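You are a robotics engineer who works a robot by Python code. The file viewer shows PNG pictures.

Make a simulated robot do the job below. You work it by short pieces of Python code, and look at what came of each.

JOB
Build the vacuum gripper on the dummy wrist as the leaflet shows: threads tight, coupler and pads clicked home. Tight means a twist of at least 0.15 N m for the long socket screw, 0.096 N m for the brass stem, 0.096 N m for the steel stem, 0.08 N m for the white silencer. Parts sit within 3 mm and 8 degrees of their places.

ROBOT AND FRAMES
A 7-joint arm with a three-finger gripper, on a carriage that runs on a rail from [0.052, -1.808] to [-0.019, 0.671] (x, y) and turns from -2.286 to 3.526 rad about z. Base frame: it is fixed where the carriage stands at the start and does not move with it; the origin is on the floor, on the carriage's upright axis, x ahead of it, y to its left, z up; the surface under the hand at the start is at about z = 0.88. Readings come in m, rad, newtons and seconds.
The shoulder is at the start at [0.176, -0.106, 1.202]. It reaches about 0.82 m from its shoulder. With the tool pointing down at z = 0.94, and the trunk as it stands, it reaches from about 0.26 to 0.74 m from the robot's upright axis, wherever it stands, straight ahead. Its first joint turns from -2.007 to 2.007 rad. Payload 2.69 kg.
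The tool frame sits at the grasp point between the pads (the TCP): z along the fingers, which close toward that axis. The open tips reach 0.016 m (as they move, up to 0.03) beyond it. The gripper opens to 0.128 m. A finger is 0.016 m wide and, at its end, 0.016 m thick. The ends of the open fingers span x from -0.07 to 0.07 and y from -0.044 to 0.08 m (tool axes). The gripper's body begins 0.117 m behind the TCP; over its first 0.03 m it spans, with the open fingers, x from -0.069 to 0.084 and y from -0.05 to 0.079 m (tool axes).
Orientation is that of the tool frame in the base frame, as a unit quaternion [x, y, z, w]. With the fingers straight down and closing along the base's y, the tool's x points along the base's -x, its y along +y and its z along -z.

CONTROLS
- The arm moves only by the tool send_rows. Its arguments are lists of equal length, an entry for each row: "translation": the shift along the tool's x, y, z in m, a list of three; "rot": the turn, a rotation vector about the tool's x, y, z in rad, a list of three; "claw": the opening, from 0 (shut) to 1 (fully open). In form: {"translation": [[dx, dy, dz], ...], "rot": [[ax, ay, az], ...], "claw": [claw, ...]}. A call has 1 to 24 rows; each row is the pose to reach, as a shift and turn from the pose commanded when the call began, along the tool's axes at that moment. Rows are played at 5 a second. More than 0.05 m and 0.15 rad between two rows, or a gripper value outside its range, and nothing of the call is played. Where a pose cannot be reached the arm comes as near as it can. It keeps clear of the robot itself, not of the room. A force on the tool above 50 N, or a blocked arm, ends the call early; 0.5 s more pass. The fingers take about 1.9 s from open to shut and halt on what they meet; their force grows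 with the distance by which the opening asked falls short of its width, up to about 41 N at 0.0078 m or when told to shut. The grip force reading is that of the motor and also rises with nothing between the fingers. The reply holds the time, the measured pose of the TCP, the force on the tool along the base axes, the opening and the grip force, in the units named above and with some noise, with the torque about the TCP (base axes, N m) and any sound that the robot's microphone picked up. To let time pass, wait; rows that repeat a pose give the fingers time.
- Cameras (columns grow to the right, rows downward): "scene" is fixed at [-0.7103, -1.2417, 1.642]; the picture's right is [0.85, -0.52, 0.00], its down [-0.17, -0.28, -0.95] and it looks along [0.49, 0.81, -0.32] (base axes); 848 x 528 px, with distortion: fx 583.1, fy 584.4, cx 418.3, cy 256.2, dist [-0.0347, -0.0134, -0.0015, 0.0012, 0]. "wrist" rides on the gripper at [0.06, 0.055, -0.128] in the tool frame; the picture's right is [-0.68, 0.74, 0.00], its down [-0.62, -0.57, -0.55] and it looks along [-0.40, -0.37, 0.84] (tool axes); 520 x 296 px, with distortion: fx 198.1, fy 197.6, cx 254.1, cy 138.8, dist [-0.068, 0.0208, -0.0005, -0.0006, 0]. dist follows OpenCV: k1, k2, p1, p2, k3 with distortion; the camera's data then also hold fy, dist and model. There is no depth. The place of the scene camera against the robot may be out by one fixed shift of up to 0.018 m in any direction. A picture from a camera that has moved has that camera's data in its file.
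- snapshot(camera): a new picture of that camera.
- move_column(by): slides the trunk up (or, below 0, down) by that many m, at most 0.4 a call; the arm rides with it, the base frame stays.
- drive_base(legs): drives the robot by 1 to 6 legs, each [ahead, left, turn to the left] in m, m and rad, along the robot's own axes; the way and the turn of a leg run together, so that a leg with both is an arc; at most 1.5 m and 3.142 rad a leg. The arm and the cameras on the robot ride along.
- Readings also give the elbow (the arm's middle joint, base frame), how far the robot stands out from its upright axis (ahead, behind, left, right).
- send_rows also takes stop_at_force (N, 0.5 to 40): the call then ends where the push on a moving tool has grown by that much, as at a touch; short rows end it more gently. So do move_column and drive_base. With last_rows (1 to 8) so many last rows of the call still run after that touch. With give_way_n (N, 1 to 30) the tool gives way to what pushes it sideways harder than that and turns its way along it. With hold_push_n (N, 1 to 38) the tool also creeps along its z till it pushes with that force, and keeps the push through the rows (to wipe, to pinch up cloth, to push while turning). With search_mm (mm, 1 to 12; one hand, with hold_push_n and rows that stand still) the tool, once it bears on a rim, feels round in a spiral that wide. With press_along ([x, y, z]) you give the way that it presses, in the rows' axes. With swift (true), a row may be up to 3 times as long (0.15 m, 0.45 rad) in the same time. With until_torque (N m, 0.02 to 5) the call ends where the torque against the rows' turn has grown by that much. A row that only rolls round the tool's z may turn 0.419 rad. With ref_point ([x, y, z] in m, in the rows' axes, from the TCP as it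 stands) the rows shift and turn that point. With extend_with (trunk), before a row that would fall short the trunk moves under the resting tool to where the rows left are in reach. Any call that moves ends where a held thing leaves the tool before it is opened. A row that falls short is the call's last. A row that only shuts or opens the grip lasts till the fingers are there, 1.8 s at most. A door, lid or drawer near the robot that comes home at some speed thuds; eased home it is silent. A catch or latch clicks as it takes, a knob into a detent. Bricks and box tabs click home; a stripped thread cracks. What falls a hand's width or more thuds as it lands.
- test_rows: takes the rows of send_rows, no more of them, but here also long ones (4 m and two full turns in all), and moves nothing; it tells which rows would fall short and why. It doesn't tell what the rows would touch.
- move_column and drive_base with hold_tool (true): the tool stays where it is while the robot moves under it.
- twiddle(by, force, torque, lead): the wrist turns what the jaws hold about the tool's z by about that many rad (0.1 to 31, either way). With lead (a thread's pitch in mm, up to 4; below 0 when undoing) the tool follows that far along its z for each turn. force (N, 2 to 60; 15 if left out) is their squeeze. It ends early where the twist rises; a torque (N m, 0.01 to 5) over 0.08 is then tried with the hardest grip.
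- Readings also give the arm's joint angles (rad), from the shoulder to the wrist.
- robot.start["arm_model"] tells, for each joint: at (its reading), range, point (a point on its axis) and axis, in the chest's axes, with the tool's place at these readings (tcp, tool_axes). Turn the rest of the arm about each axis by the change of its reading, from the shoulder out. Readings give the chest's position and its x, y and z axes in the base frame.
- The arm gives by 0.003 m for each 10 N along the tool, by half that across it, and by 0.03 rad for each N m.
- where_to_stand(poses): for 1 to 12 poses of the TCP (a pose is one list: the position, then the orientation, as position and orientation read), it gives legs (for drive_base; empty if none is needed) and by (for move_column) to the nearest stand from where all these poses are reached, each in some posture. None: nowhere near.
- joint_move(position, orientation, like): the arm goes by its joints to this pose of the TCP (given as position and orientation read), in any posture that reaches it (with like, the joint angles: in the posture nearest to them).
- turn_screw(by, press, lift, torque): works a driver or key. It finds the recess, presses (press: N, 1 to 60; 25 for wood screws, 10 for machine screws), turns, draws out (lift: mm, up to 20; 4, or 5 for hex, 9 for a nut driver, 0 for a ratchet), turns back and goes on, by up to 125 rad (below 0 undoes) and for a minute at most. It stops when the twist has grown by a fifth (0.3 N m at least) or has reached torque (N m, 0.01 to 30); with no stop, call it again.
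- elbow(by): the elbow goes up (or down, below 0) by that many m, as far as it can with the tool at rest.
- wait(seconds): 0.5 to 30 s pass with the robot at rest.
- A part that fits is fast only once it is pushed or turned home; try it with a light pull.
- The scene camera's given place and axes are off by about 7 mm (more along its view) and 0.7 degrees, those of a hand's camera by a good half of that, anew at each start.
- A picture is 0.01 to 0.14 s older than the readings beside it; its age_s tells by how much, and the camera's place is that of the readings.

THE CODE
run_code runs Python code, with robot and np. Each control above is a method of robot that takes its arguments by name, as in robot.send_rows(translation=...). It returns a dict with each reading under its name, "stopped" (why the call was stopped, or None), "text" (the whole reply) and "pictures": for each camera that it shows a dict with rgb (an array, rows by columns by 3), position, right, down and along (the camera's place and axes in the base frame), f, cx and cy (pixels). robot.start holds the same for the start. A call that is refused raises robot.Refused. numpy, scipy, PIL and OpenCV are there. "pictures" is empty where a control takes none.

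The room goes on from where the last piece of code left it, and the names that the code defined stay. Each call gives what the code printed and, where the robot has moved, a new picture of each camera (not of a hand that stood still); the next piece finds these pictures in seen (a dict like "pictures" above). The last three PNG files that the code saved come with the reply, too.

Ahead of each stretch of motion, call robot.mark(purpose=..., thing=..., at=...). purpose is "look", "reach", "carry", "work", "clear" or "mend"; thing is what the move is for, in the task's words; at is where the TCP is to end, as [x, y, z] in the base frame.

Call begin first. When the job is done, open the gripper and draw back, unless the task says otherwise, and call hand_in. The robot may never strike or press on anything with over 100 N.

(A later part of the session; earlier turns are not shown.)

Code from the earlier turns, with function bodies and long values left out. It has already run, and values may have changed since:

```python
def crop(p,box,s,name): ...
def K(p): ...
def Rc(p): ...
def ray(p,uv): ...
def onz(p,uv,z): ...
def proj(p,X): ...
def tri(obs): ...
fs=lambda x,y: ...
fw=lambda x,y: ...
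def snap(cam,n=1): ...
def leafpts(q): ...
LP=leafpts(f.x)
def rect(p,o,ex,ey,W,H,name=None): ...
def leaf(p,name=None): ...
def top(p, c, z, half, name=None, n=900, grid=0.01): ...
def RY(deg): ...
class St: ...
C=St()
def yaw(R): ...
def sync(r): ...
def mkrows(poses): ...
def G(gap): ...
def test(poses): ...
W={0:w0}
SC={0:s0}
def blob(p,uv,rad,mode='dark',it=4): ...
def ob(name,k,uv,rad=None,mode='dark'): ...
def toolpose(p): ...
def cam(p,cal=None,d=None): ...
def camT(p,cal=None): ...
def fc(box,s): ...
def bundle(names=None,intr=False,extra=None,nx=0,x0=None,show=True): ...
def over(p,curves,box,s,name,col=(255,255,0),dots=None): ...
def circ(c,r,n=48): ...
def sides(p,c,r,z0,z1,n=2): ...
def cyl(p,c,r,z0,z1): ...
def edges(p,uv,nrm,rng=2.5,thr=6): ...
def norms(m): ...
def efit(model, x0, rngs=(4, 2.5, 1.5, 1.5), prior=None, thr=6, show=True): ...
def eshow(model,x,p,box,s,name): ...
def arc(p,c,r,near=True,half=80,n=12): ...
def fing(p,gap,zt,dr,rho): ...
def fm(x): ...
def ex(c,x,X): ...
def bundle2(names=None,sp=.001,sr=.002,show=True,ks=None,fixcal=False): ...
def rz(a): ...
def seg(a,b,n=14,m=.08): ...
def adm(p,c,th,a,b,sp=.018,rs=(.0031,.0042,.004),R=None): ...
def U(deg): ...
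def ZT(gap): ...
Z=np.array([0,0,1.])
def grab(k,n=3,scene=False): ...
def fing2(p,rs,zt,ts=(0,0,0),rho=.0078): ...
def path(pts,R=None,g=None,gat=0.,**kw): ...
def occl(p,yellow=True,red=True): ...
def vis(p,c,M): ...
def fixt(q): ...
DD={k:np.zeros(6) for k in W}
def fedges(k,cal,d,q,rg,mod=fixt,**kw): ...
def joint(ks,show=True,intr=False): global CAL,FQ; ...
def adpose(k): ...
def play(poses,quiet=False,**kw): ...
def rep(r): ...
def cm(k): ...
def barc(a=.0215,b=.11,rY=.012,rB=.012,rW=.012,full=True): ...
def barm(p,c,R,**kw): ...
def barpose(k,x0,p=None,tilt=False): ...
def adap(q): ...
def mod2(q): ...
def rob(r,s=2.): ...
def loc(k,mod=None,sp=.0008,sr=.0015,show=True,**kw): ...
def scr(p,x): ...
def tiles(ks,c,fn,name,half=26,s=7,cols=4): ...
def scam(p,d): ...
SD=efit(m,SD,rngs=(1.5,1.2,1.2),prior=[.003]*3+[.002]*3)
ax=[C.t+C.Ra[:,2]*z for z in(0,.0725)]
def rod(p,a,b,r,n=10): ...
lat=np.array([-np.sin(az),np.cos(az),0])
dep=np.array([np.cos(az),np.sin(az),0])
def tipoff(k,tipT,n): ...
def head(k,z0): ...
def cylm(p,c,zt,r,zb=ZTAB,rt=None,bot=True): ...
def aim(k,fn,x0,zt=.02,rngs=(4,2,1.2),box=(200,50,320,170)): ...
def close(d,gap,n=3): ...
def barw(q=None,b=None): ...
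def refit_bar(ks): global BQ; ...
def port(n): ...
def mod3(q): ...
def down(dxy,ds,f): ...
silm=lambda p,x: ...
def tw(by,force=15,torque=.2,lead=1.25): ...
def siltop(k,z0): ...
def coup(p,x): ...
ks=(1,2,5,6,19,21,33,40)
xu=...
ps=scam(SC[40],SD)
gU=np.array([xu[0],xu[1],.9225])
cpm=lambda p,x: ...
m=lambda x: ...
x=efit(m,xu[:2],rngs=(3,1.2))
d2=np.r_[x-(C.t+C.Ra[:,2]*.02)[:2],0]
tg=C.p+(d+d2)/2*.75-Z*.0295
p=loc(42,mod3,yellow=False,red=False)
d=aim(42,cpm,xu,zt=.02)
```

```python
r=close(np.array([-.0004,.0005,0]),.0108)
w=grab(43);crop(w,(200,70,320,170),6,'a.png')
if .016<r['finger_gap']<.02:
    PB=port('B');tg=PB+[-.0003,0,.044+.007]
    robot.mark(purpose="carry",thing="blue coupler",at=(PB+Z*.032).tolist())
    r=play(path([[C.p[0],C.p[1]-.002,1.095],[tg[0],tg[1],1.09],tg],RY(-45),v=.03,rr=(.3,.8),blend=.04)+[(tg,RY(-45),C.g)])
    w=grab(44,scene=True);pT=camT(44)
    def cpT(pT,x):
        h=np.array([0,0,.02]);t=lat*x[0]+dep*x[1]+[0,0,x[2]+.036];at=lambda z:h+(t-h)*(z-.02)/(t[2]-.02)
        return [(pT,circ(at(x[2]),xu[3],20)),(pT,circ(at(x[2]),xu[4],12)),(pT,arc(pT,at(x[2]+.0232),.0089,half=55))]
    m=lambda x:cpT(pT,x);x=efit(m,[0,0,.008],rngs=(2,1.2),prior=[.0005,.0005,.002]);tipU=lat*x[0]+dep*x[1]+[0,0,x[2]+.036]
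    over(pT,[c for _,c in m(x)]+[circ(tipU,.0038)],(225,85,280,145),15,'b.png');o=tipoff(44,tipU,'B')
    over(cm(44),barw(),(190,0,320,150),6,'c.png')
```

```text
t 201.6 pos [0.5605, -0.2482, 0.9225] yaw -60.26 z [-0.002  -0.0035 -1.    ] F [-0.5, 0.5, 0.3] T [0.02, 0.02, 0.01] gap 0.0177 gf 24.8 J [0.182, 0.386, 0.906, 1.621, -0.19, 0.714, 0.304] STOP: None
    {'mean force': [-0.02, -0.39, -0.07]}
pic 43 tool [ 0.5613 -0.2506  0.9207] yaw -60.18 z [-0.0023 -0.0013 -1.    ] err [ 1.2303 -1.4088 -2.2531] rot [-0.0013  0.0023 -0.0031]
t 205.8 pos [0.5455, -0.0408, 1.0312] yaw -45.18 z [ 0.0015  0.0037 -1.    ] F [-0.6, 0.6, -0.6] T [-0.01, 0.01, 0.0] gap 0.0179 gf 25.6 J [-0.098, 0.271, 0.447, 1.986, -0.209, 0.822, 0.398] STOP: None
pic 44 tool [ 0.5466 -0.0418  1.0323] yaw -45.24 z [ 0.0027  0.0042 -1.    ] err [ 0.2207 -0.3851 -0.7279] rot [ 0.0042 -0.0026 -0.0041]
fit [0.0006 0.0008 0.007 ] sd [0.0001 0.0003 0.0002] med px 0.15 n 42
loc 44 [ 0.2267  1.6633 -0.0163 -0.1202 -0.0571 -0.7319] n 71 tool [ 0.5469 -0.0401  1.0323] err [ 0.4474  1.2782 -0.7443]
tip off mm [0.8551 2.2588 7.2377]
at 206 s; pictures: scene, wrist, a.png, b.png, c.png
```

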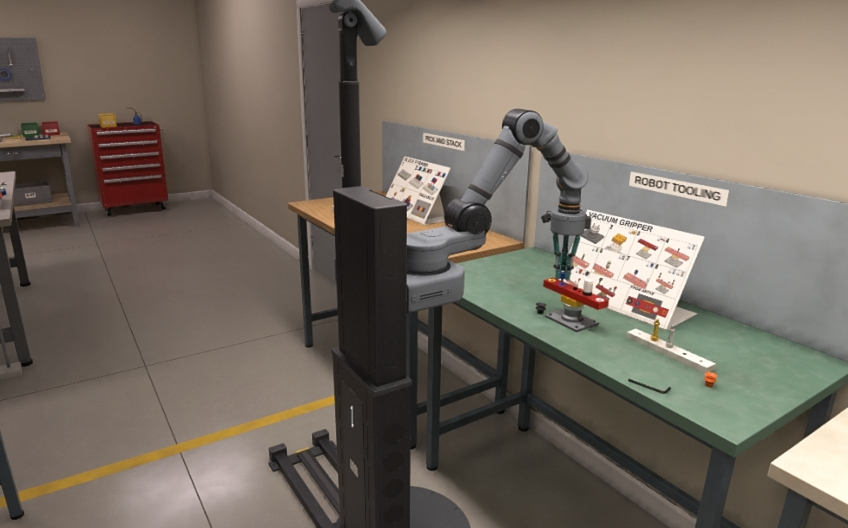

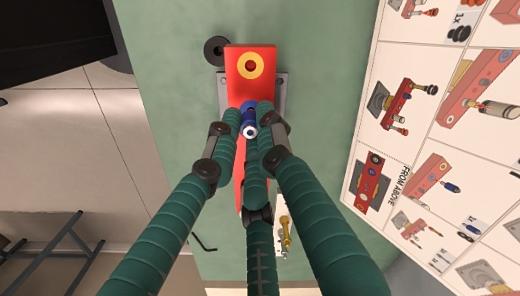

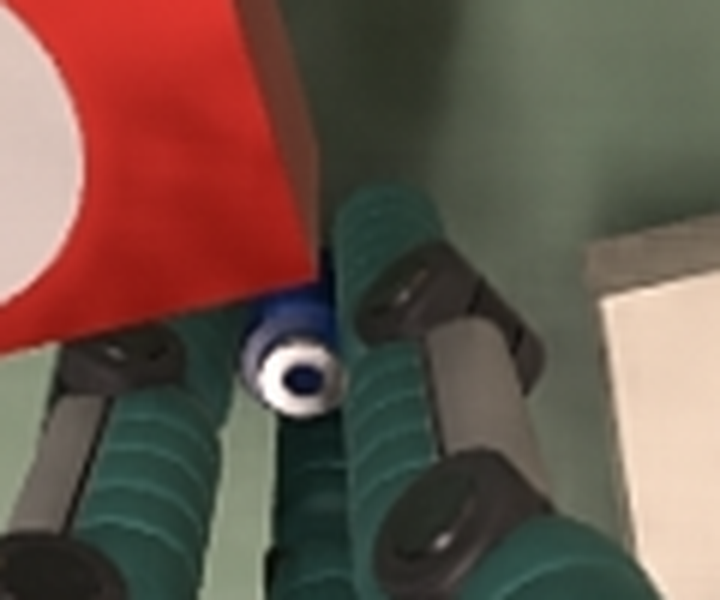

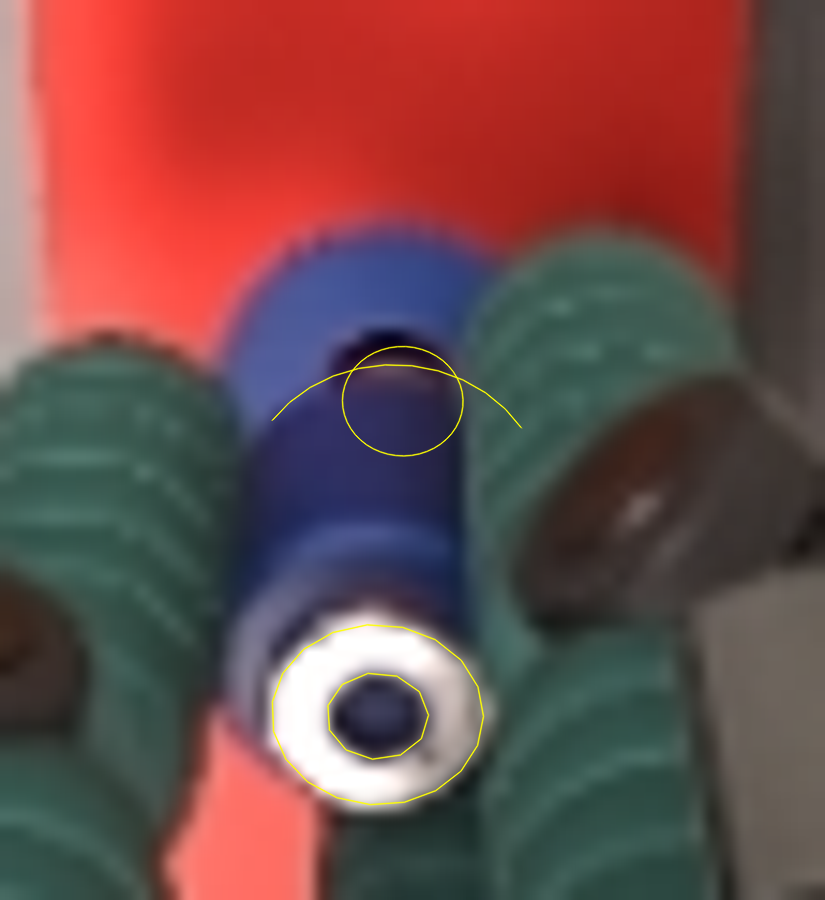

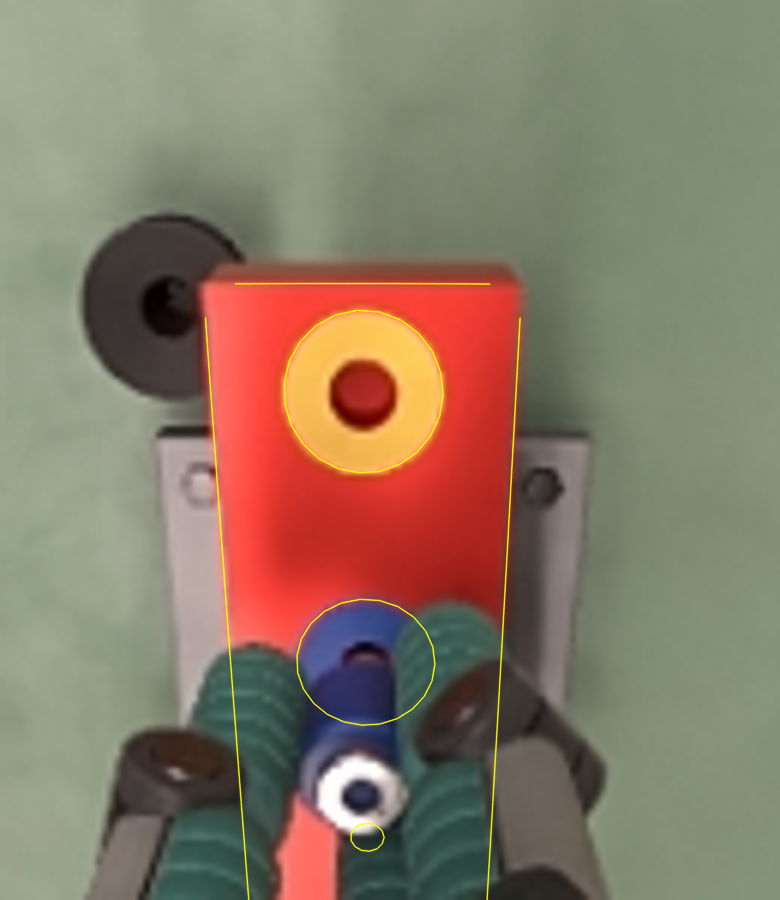

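```python
tipU=lat*.0004+[0,0,.0432];o=tipoff(44,tipU,'B')
tg=C.p-np.r_[o[:2]*.8,.0048]
r=play(path(tg,v=.005)+[(tg,C.R,C.g)])
w=grab(45);o=tipoff(45,tipU,'B')
r=down(-o*.8,[.001,.002,.0035,.005,.007,.009,.011,.013,.0145],6)
w=grab(46,scene=True);o=tipoff(46,tipU,'B');crop(w,(200,50,320,170),6,'a.png');crop(SC[46],(535,245,605,315),10,'b.png')
```

```text
loc 44 [ 0.2267  1.6633 -0.0163 -0.1202 -0.0571 -0.7319] n 71 tool [ 0.5469 -0.0401  1.0323] err [ 0.4474  1.2782 -0.7443]
tip off mm [0.6645 1.4679 7.0574]
t 206.5 pos [0.5457, -0.0411, 1.0283] yaw -45.18 z [ 0.0015  0.0037 -1.    ] F [-0.3, -0.7, -0.2] T [-0.01, -0.03, 0.02] gap 0.0179 gf 25.3 J [-0.098, 0.272, 0.456, 1.993, -0.204, 0.806, 0.4] STOP: None
pic 45 tool [ 0.5456 -0.042   1.028 ] yaw -45.31 z [ 0.0004  0.0041 -1.    ] err [-0.3349  0.5779 -0.2309] rot [ 0.0041 -0.0004 -0.0054]
loc 45 [ 1.0144  1.1478  0.2201 -1.2692 -0.2348 -0.298 ] n 76 tool [ 0.5466 -0.0409  1.0282] err [ 0.6795  1.7256 -0.0108]
tip off mm [0.2758 0.6886 2.9897]
t 208.7 pos [0.5462, -0.0423, 1.0125] yaw -45.28 z [-0.0018  0.0008 -1.    ] F [1.3, 2.7, 3.0] T [-0.01, 0.01, -0.02] gap 0.0179 gf 25.4 J [-0.103, 0.279, 0.492, 2.007, -0.19, 0.744, 0.417] STOP: None
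    {'heard': 'snap'}
pic 46 tool [ 0.5454 -0.043   1.0123] yaw -45.19 z [-0.0007  0.0016 -1.    ] err [-0.2838  0.1196 -1.435 ] rot [ 0.0016  0.0007 -0.0033]
loc 46 [ 1.5174  1.2181 -0.6517  0.6886 -0.1038 -2.5618] n 76 tool [ 0.5469 -0.0418  1.0116] err [ 1.2336  1.3377 -2.0867]
tip off mm [  0.5568  -0.272  -13.5867]
at 209 s; pictures: scene, wrist, a.png, b.png
```

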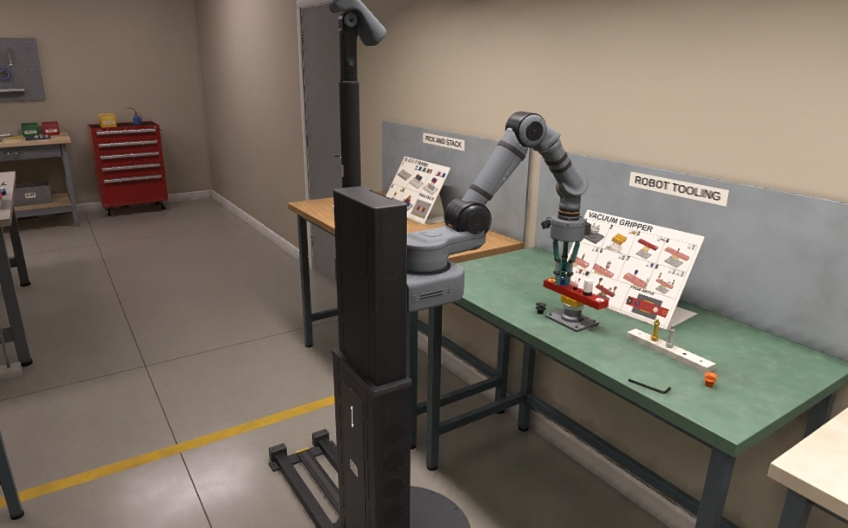

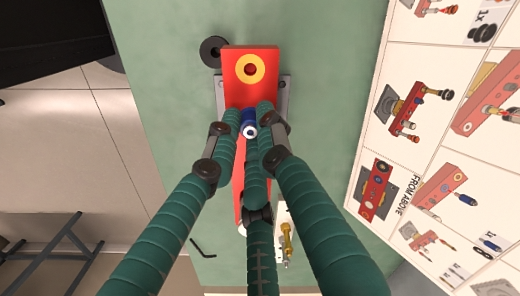

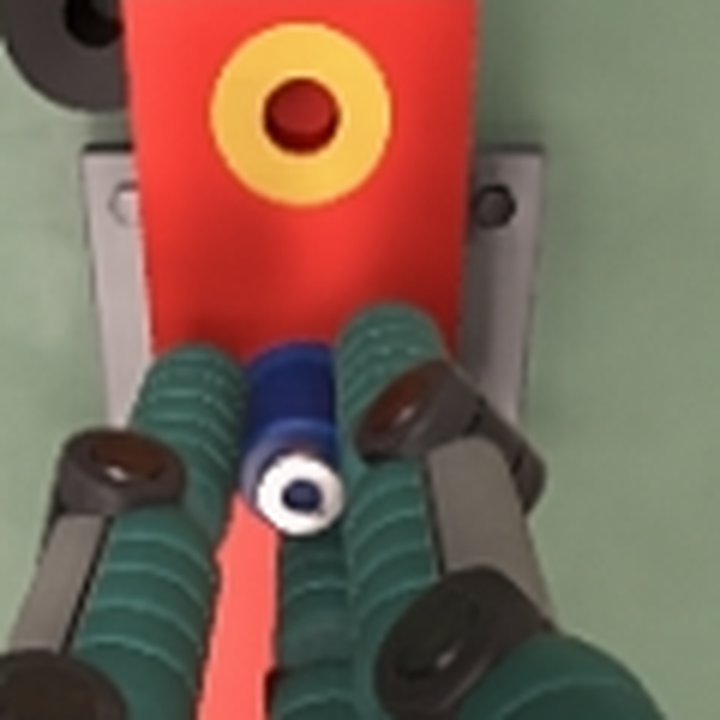

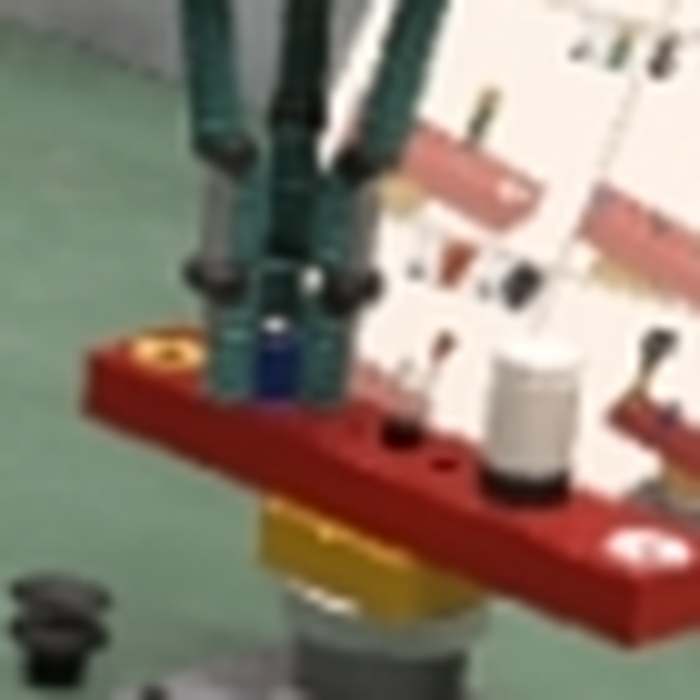

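```python
robot.mark(purpose="work",thing="blue coupler",at=(C.p+Z*.001).tolist())
def pull(ds=(.001,.002,.003),f=6):
    p0=C.p.copy();P=[(p0+Z*d,C.R,C.g) for d in ds];return play(P+P[-1:]*2,stop_at_force=f)
r=pull((.0008,.0016,.0024))
w=grab(47);o=tipoff(47,tipU,'B')
```

```text
t 210.0 pos [0.5462, -0.0423, 1.0125] yaw -45.28 z [-0.0011  0.0026 -1.    ] F [0.7, 1.4, 0.0] T [-0.03, 0.07, -0.02] gap 0.0179 gf 25.6 J [-0.103, 0.279, 0.494, 2.007, -0.188, 0.744, 0.417] STOP: stopped in row 4: the force on the tool changed by as much as was asked; the commanded pose now lies on the row's line, as far along as the tool got
pic 47 tool [ 0.5453 -0.043   1.0123] yaw -45.21 z [-0.0002  0.0026 -1.    ] err [-0.3442  0.141  -1.4108] rot [ 0.0026  0.0002 -0.0036]
loc 47 [ 1.5735  1.3276 -0.4606  0.3405 -0.1497 -2.4748] n 75 tool [ 0.5469 -0.0417  1.0118] err [ 1.2293  1.4687 -1.8714]
tip off mm [  0.5762  -0.115  -13.3712]
at 210 s; pictures: scene, wrist
```

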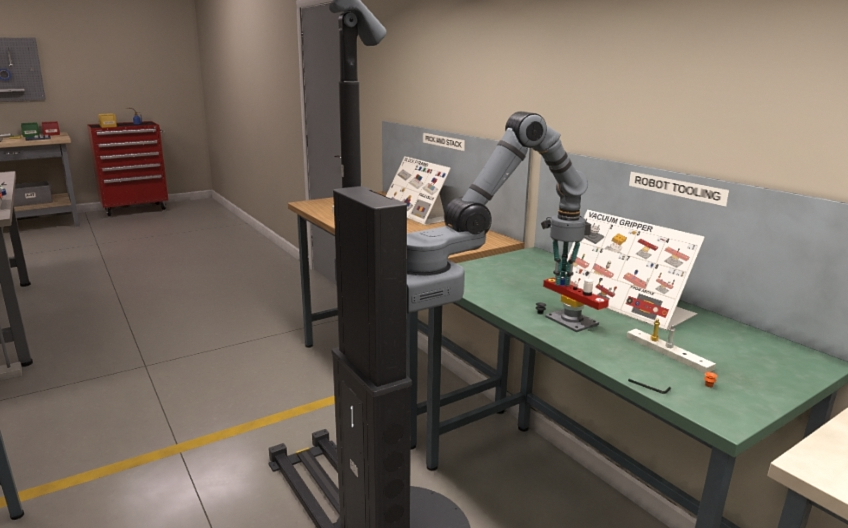

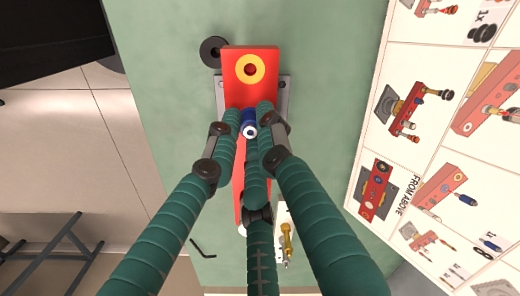

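```python
def hexa(c,z,af,a): t=a+np.radians(30+60*np.arange(7));return np.stack([c[0]+af/np.sqrt(3)*np.cos(t),c[1]+af/np.sqrt(3)*np.sin(t),z+0*t],1)
def stem(p,x):
    c=np.array(x[:2]);rs,zc,rc,zt,rn=x[2:7]
    return [(p,q) for q in sides(p,c,rs,.917,.935,10)+[arc(p,np.r_[c,zc],rc,near=False,half=100,n=16),arc(p,np.r_[c,zt],rn,near=False,half=80,n=8)]]
ks=(0,1,5,16,18,19,33,35)
m=lambda x:sum([stem(cm(k),x) for k in ks],[])
xB=efit(m,[.626,-.334,.0058,.949,.0085,.960,.003],rngs=(2.5,1.5,1.2))
def stemdraw(p,x,af=.019,a=0,z0=.895,z1=.905): return sides(p,np.array(x[:2]),x[2],z1,x[3]-.003)+cyl(p,x,x[4],x[3]-.003,x[3])+[circ([x[0],x[1],x[5]],x[6]),hexa(x,z0,af,a),hexa(x,z1,af,a)]
tiles(ks,[xB[0],xB[1],.928],lambda p:stemdraw(p,xB),'a.png',half=36,s=5)
ks=(0,1,5,16,18,19,21,44)
xS=efit(m,[.6275,-.382,.0058,.949,.0085,.960,.002],rngs=(2.5,1.5,1.2))
tiles(ks,[xS[0],xS[1],.928],lambda p:stemdraw(p,xS),'b.png',half=26,s=7)
crop(W[35],(320,120,400,205),12,'c.png')
```

```text
fit [ 0.6259 -0.3345  0.0058  0.9494  0.0085  0.9597  0.0039] sd [0.     0.0001 0.     0.0002 0.0001 0.0003 0.0003] med px 0.21 n 326
fit [ 0.6268 -0.3813  0.0058  0.9503  0.0085  0.9568  0.0032] sd [0.0001 0.0002 0.0001 0.0002 0.0001 0.0003 0.0003] med px 0.23 n 252
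at 210 s; pictures: a.png, b.png, c.png
```

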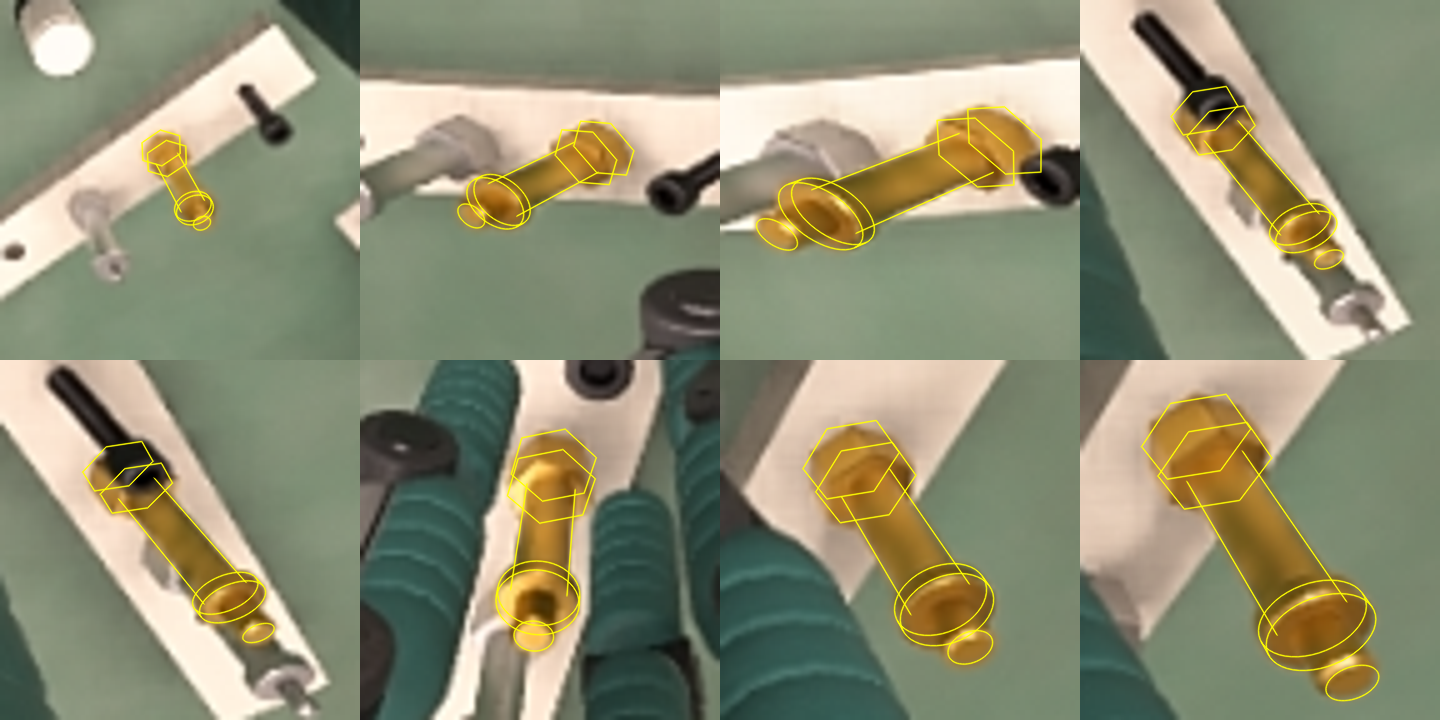

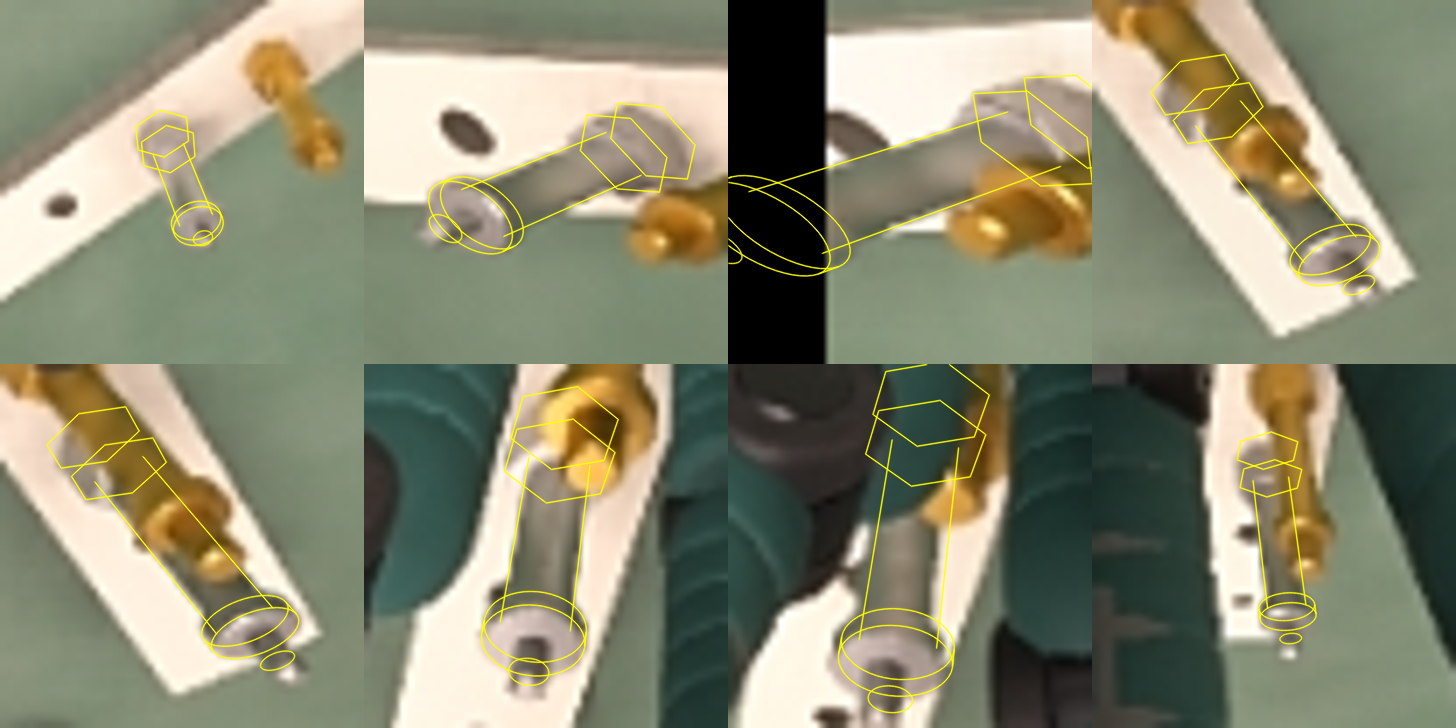

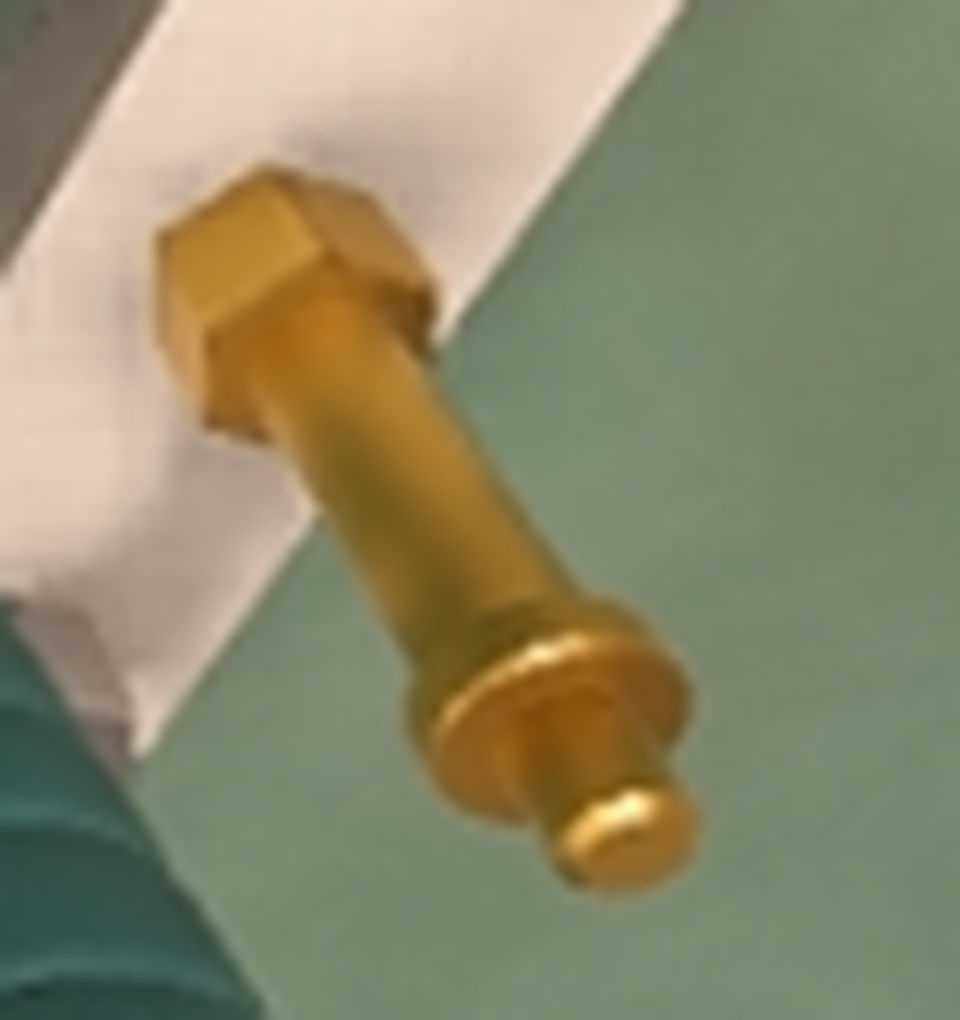

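```python
f12=fc((320,120),12);p=cm(35)
for a in[(272,165),(158,238),(372,205)]:q=onz(p,f12(*a),.8955)[:2]-xB[:2];print(np.hypot(*q),np.degrees(np.arctan2(q[1],q[0])))
for a in[(330,253),(207,330),(203,425),(435,298)]:q=onz(p,f12(*a),.9055)[:2]-xB[:2];print(np.hypot(*q),np.degrees(np.arctan2(q[1],q[0])))
robot.mark(purpose="clear",thing="blue coupler",at=(C.p+Z*.04).tolist())
r=play([(C.p,C.R,G(.03))])
gB_=np.array([xB[0],xB[1],.961])
robot.mark(purpose="reach",thing="brass stem",at=gB_.tolist())
tg=gB_+[-.0005,.0008,.036]
r=play(path([C.p+Z*.075,tg+Z*.085,tg],RY(-30),v=.035,rr=(.2,.8),blend=.035)+[(tg,RY(-30),C.g)])
w=grab(48,scene=True)
stm=lambda p,x:stem(p,np.r_[x,xB[2:]])
d=aim(48,stm,xB,zt=.045)
```

```text
0.011013211917502689 121.03841083059852
0.010871002559486162 179.30112347467704
0.009873278069070162 62.86867239771045
0.008898458445099736 114.95594069071689
0.009209752723116554 -170.1341049216478
0.010914195445383142 -112.25793447944346
0.009873557875221097 45.83429883763494
t 210.7 pos [0.5445, -0.0421, 1.0142] yaw -45.28 z [ 0.0008  0.0018 -1.    ] F [0.2, 0.6, 1.5] T [-0.02, -0.01, 0.01] gap 0.0295 gf 0.0 J [-0.103, 0.279, 0.492, 2.007, -0.192, 0.747, 0.417] STOP: None
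    {'mean force': [0.23, 0.87, 1.03]}
t 214.6 pos [0.6255, -0.3321, 0.9953] yaw -30.02 z [ 0.003   0.0033 -1.    ] F [-0.4, -0.4, 0.3] T [-0.01, 0.05, 0.01] gap 0.0295 gf 0.1 J [0.435, 0.131, 1.07, 0.881, -0.398, 1.405, -0.443] STOP: None
pic 48 tool [ 0.6241 -0.3335  0.9961] yaw -30.05 z [ 0.0046  0.0019 -1.    ] err [-1.2796  0.1632 -0.9336] rot [ 0.0019 -0.0046 -0.0009]
fit [ 0.6252 -0.3354] sd [0.0001 0.0001] med px 0.23 n 43
need mm [ 0.9077 -2.0086]
at 215 s; pictures: scene, wrist, a.png
```

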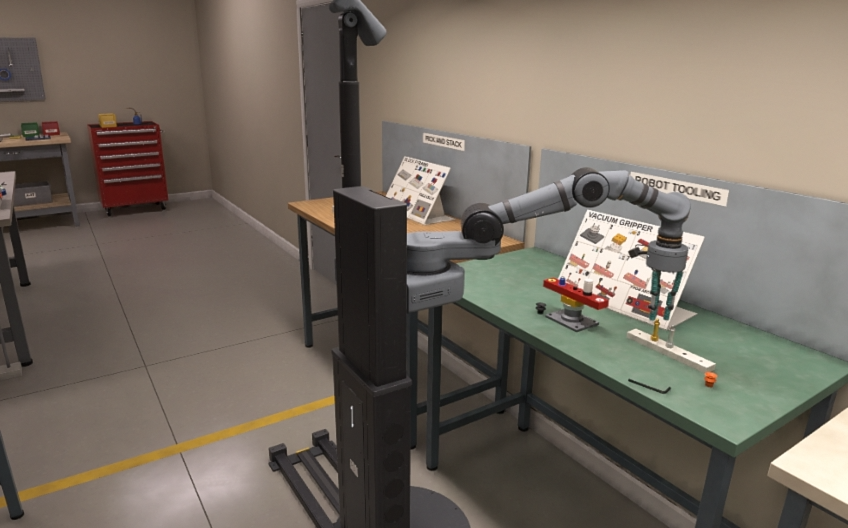

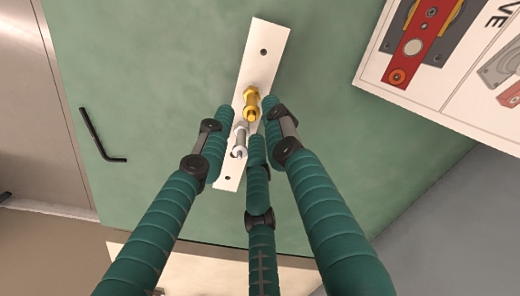

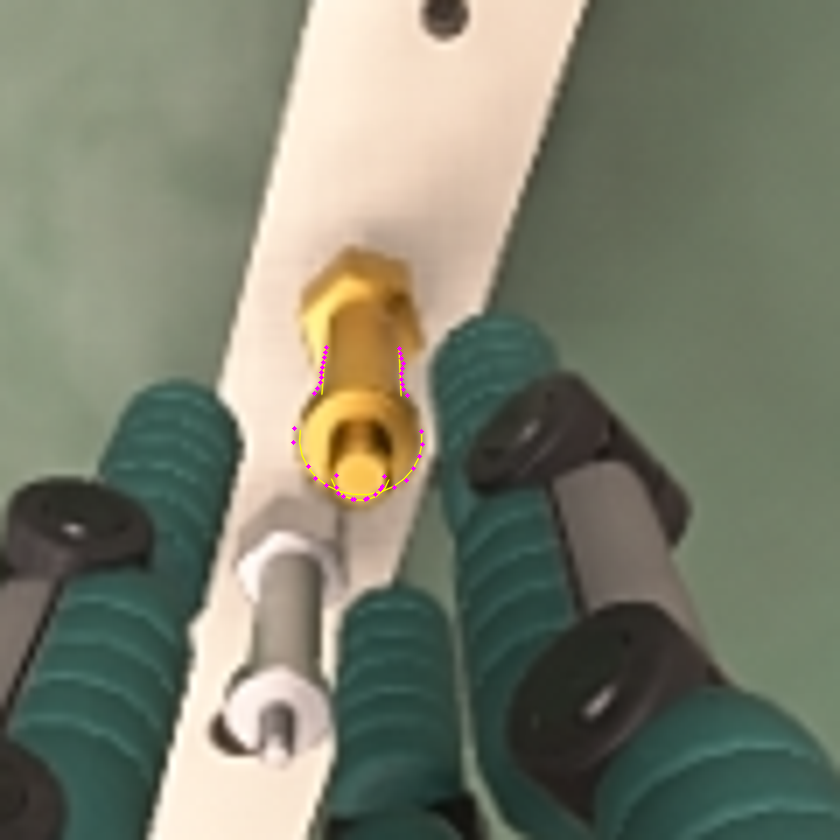

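```python
tg=C.p+[.0007,-.001,-.036]
r=play(path(tg,v=.012)+[(tg,C.R,C.g)])
w=grab(49);d=aim(49,stm,xB,zt=.013)
def stemT(pT,x,P):
    zc=x[2];h=np.array([x[3]*lat[0]+x[4]*dep[0],x[3]*lat[1]+x[4]*dep[1],zc+.002]);t=lat*x[0]+dep*x[1]+[0,0,zc+.054];at=lambda z:h+(t-h)*(z-h[2])/(t[2]-h[2])
    return at,[(pT,circ(at(zc),P[4]-.0002,30)),(pT,arc(pT,at(zc-(P[5]-P[3])),P[6],near=False,half=80,n=8))]+rod(pT,at(zc+.02),at(zc+.04),.0058,8)
print(C.t[2]-xB[3])
```

```text
t 215.9 pos [0.6254, -0.3328, 0.9603] yaw -30.02 z [ 0.003   0.0033 -1.    ] F [-0.1, 0.4, -0.8] T [-0.01, -0.01, 0.01] gap 0.0295 gf 0.0 J [0.426, 0.143, 1.136, 0.888, -0.365, 1.314, -0.415] STOP: None
pic 49 tool [ 0.6244 -0.3348  0.9601] yaw -30.03 z [ 0.0024  0.0018 -1.    ] err [-1.639  -0.1455 -0.8787] rot [ 0.0018 -0.0024 -0.0005]
fit [ 0.6241 -0.3356] sd [0.0001 0.0001] med px 0.24 n 41
need mm [-0.3796 -0.7769]
0.010692527406702013
at 216 s; pictures: scene, wrist, a.png
```

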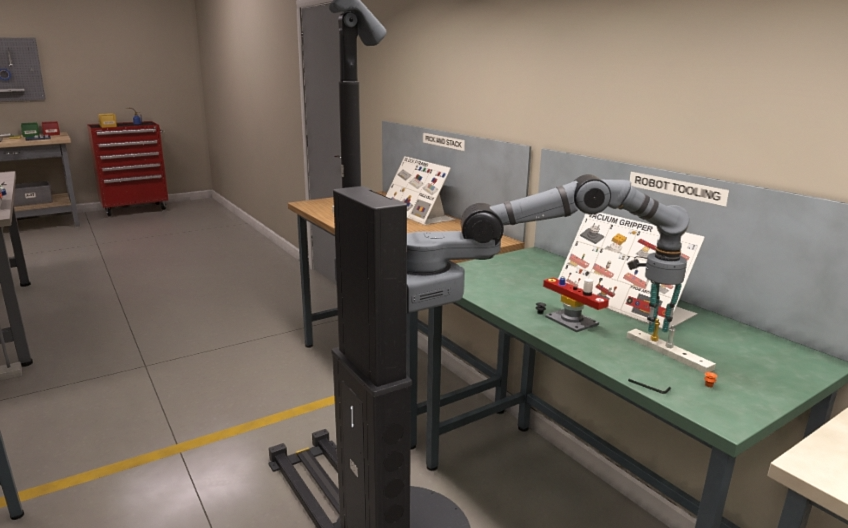

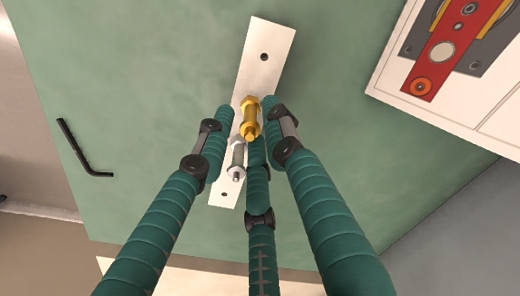

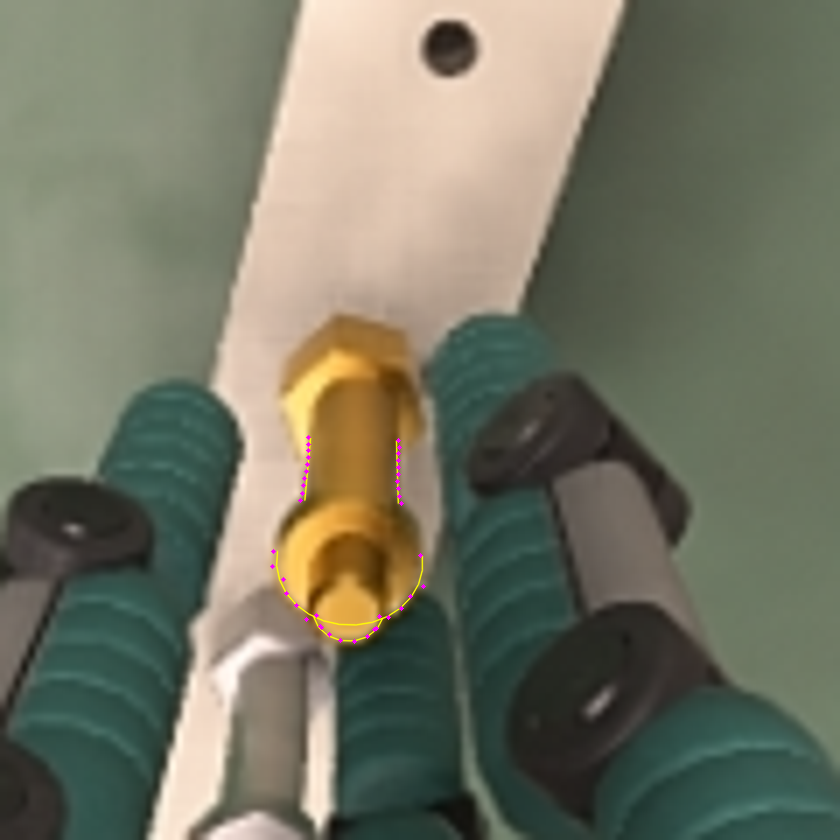

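```python
r=close(d*.7,.0115)
w=grab(50);crop(w,(220,80,285,150),12,'a.png')
if .014<r['finger_gap']<.019:
    PY=port('Y');tg=PY+[-.0005,-.001,.084]
    robot.mark(purpose="carry",thing="brass stem",at=(PY+Z*.071).tolist())
    r=play(path([[C.p[0],C.p[1],1.02],[.605,-.16,1.09],tg+Z*.024,tg],RY(-30),v=.03,blend=.035)+[(tg,RY(-30),C.g)])
    w=grab(51,scene=True);pT=camT(51)
    over(pT,cyl(pT,[0,0],.0058,.015,.055)+[circ([0,0,.0107],.0085),circ([0,0,.0648],.0105),circ([0,0,.073],.0048)],(220,80,285,150),12,'b.png')
    o=tipoff(51,np.array([0,0,.073]),'Y')
    ps=scam(SC[51],SD);over(ps,barw()+[circ(C.t+C.Ra[:,2]*z,rr) for z,rr in[(.0648,.0105),(.073,.0048),(.0107,.0085)]],(535,250,575,295),22,'c.png')
```

```text
t 217.1 pos [0.6242, -0.3341, 0.9612] yaw -30.02 z [ 0.003   0.0033 -1.    ] F [-1.7, 0.7, -0.8] T [0.0, 0.03, -0.03] gap 0.016 gf 19.1 J [0.424, 0.147, 1.133, 0.899, -0.361, 1.307, -0.414] STOP: None
    {'mean force': [-0.07, 0.26, 0.52]}
pic 50 tool [ 0.6248 -0.334   0.96  ] yaw -30.04 z [ 0.002 -0.    -1.   ] err [-1.0413  1.2621 -1.0487] rot [-0.     -0.002  -0.0008]
t 221.6 pos [0.5445, 0.0002, 1.065] yaw -30.02 z [ 0.003   0.0033 -1.    ] F [-0.4, -0.7, -1.2] T [-0.04, 0.01, 0.0] gap 0.016 gf 19.3 J [-0.106, 0.155, 0.36, 1.962, -0.25, 0.955, 0.218] STOP: None
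pic 51 tool [0.5469 0.0003 1.064 ] yaw -30.10 z [ 0.005   0.0027 -1.    ] err [ 2.1028 -0.289  -1.9854] rot [ 0.0027 -0.005  -0.0017]
loc 51 [-0.9317  0.2429  0.1151 -0.079   0.3089 -0.549 ] n 64 tool [0.5459 0.0005 1.0641] err [ 1.1711 -0.0461 -1.8703]
tip off mm [ 1.0169 -0.8544  9.1308]
at 222 s; pictures: scene, wrist, a.png, b.png, c.png
```

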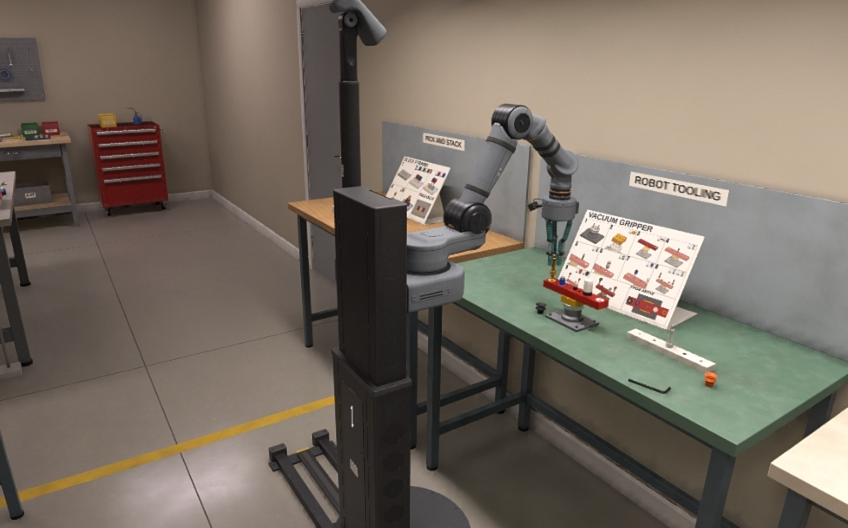

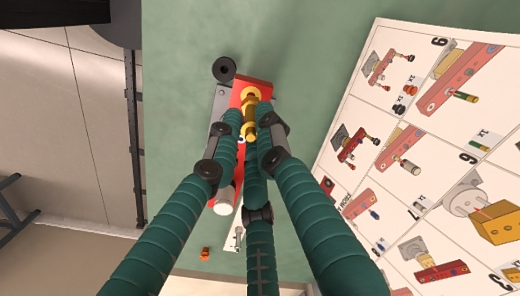

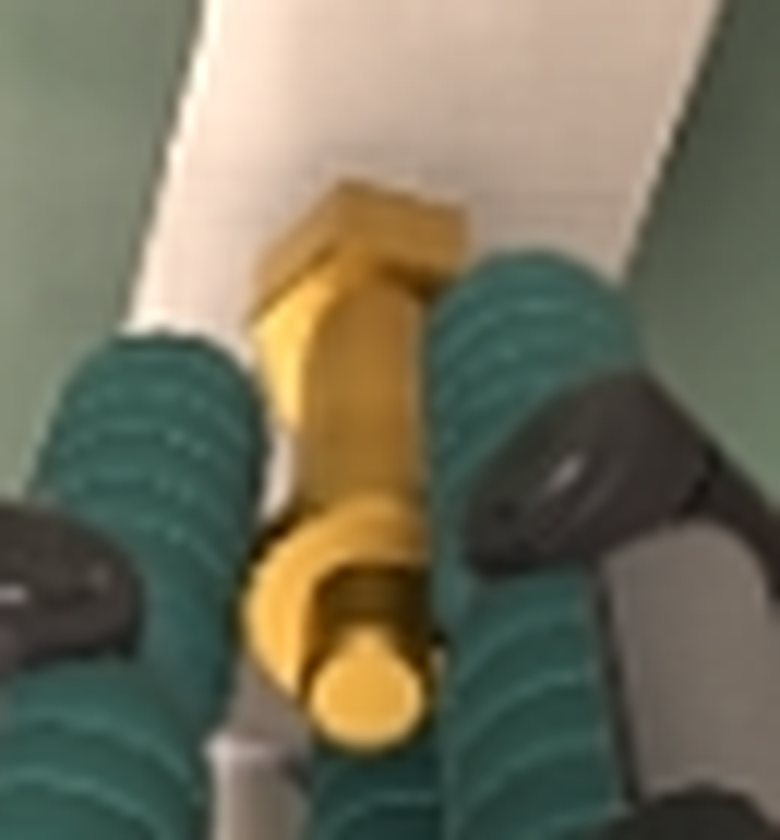

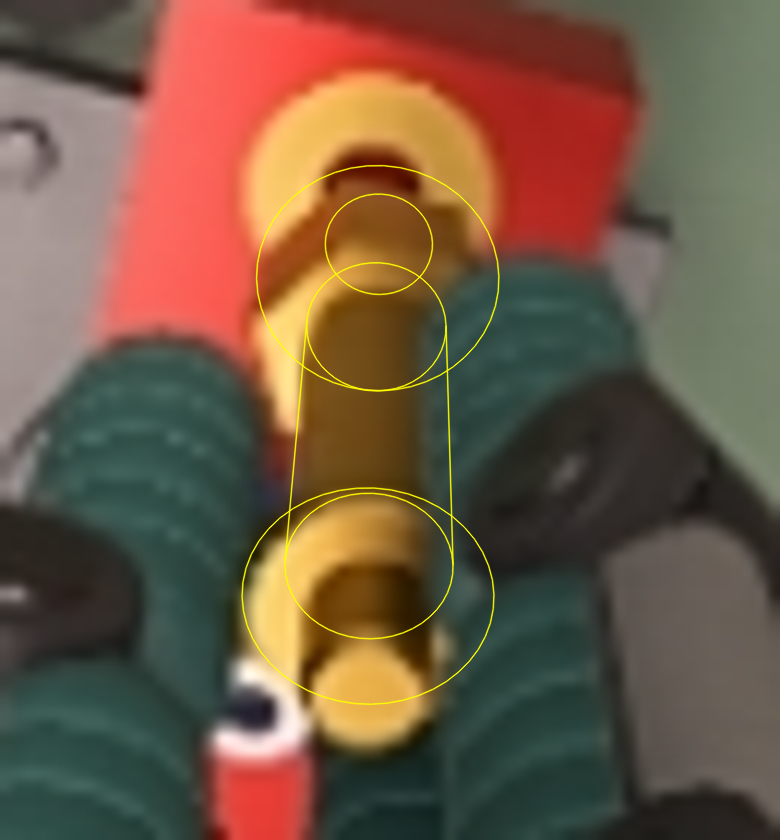

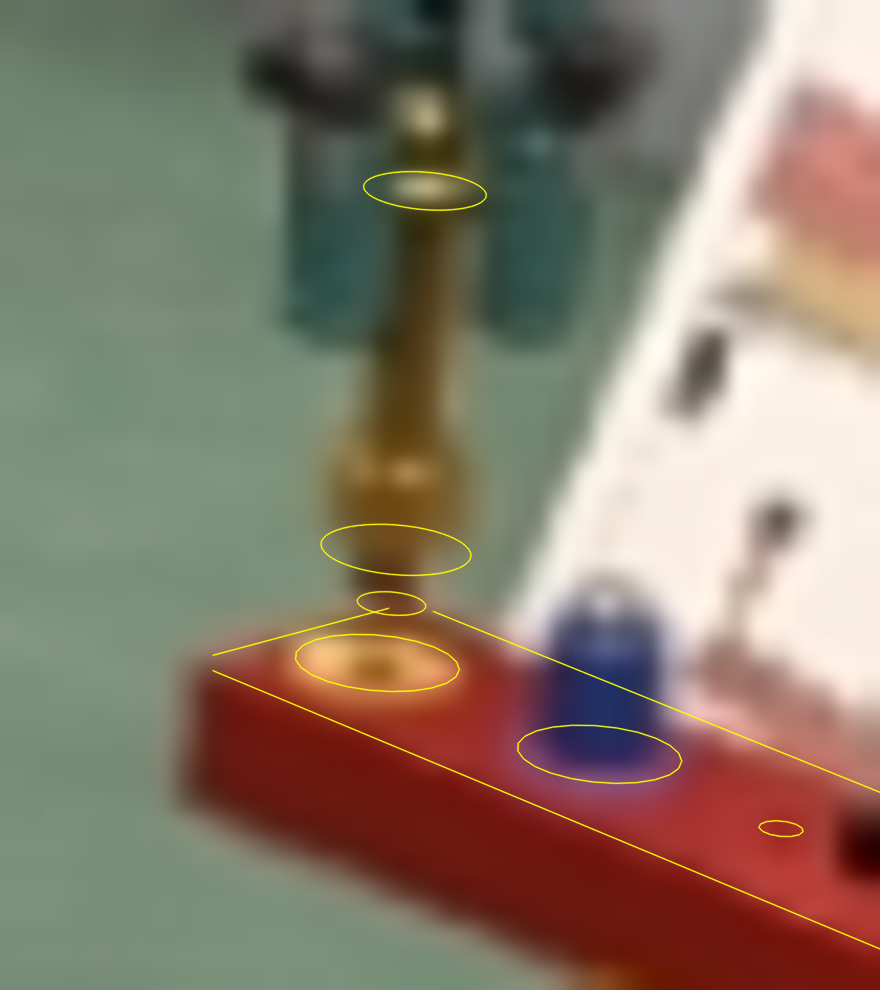

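```python
def hexm(p,c,z,af,a,R=np.eye(3)):
    H=hexa(c,z,af,a);o=[]
    for i in range(6):
        n=(H[i]+H[i+1])[:2]/2-np.array(c[:2]);v=p['position'][:2]-np.array(c[:2])
        mid=a+np.radians(60+60*i)
        if np.cos(mid-np.arctan2(v[1],v[0]))>.55:o.append((p,seg(H[i],H[i+1],6,.2)))
    return o
def hexn(p,c,z,af,a,idx):
    H=hexa(c,z,af,a);return [(p,seg(H[i],H[i+1],6,.2)) for i in idx]
def m(x):
    o=[]
    for j,k in enumerate((48,49,35,19)):
        p=cm(k);c=x[5+2*j:7+2*j];o+=stem(p,np.r_[c,xB[2],xB[3],x[4],xB[5:]])+hexn(p,c,x[2],x[0],x[1],(0,1))+hexn(p,c,x[3],x[0],x[1],(1,))+[(p,arc(p,np.r_[c,xB[3]],x[4],half=70))]
    return o
xh=efit(m,[.017,np.radians(29),.895,.905,.0082,.6252,-.3354,.6241,-.3356,*xB[:2],*xB[:2]],rngs=(2,1.2,1.2));eshow(m,xh,W[49],(220,80,285,150),12,'a.png')
p=cam(50)
def m(x): return hexn(p,x[:2],xh[2]+x[3],xh[0],x[2],(0,1))+hexn(p,x[:2]*.82+ax*.18,xh[3]+x[3],xh[0],x[2],(1,))+[(p,arc(p,np.r_[ax,xB[3]+x[3]],xh[4],half=100,n=20)),(p,arc(p,np.r_[ax,xB[5]+x[3]],xB[6],near=False))]
ax=(p['t']+p['Rt'][:,2]*.012)[:2]
x=efit(m,[*ax,xh[1],0],rngs=(2,1.2,1.2));eshow(m,x,W[50],(220,80,285,150),12,'b.png')
hb=p['Rt'].T@(np.r_[x[:2],xh[2]+x[3]]-p['t']);print(hb,hb@lat,hb@dep)
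tipB=np.r_[hb[:2]*1.18,hb[2]+.01];o=tipoff(51,tipB,'Y')
```

```text
fit [ 0.0176  0.5589  0.8949  0.9085  0.0087  0.6252 -0.3354  0.624  -0.3354  0.6249 -0.3339  0.6259 -0.3346] sd [0.0003 0.0228 0.0003 0.0003 0.0001 0.0001 0.0001 0.0001 0.0001 0.0001 0.0001 0.0001 0.0001] med px 0.19 n 276
fit [ 0.6248 -0.334   0.5612  0.0014] sd [0.0002 0.0002 0.0503 0.0002] med px 0.22 n 46
[ 0.     -0.0001  0.0636] -9.243770934348296e-05 -2.9830864060421338e-05
loc 51 [-0.9317  0.2429  0.1151 -0.079   0.3089 -0.549 ] n 64 tool [0.5459 0.0005 1.0641] err [ 1.1711 -0.0461 -1.8703]
tip off mm [ 0.9263 -0.9189  8.4878]
at 222 s; pictures: a.png, b.png
```

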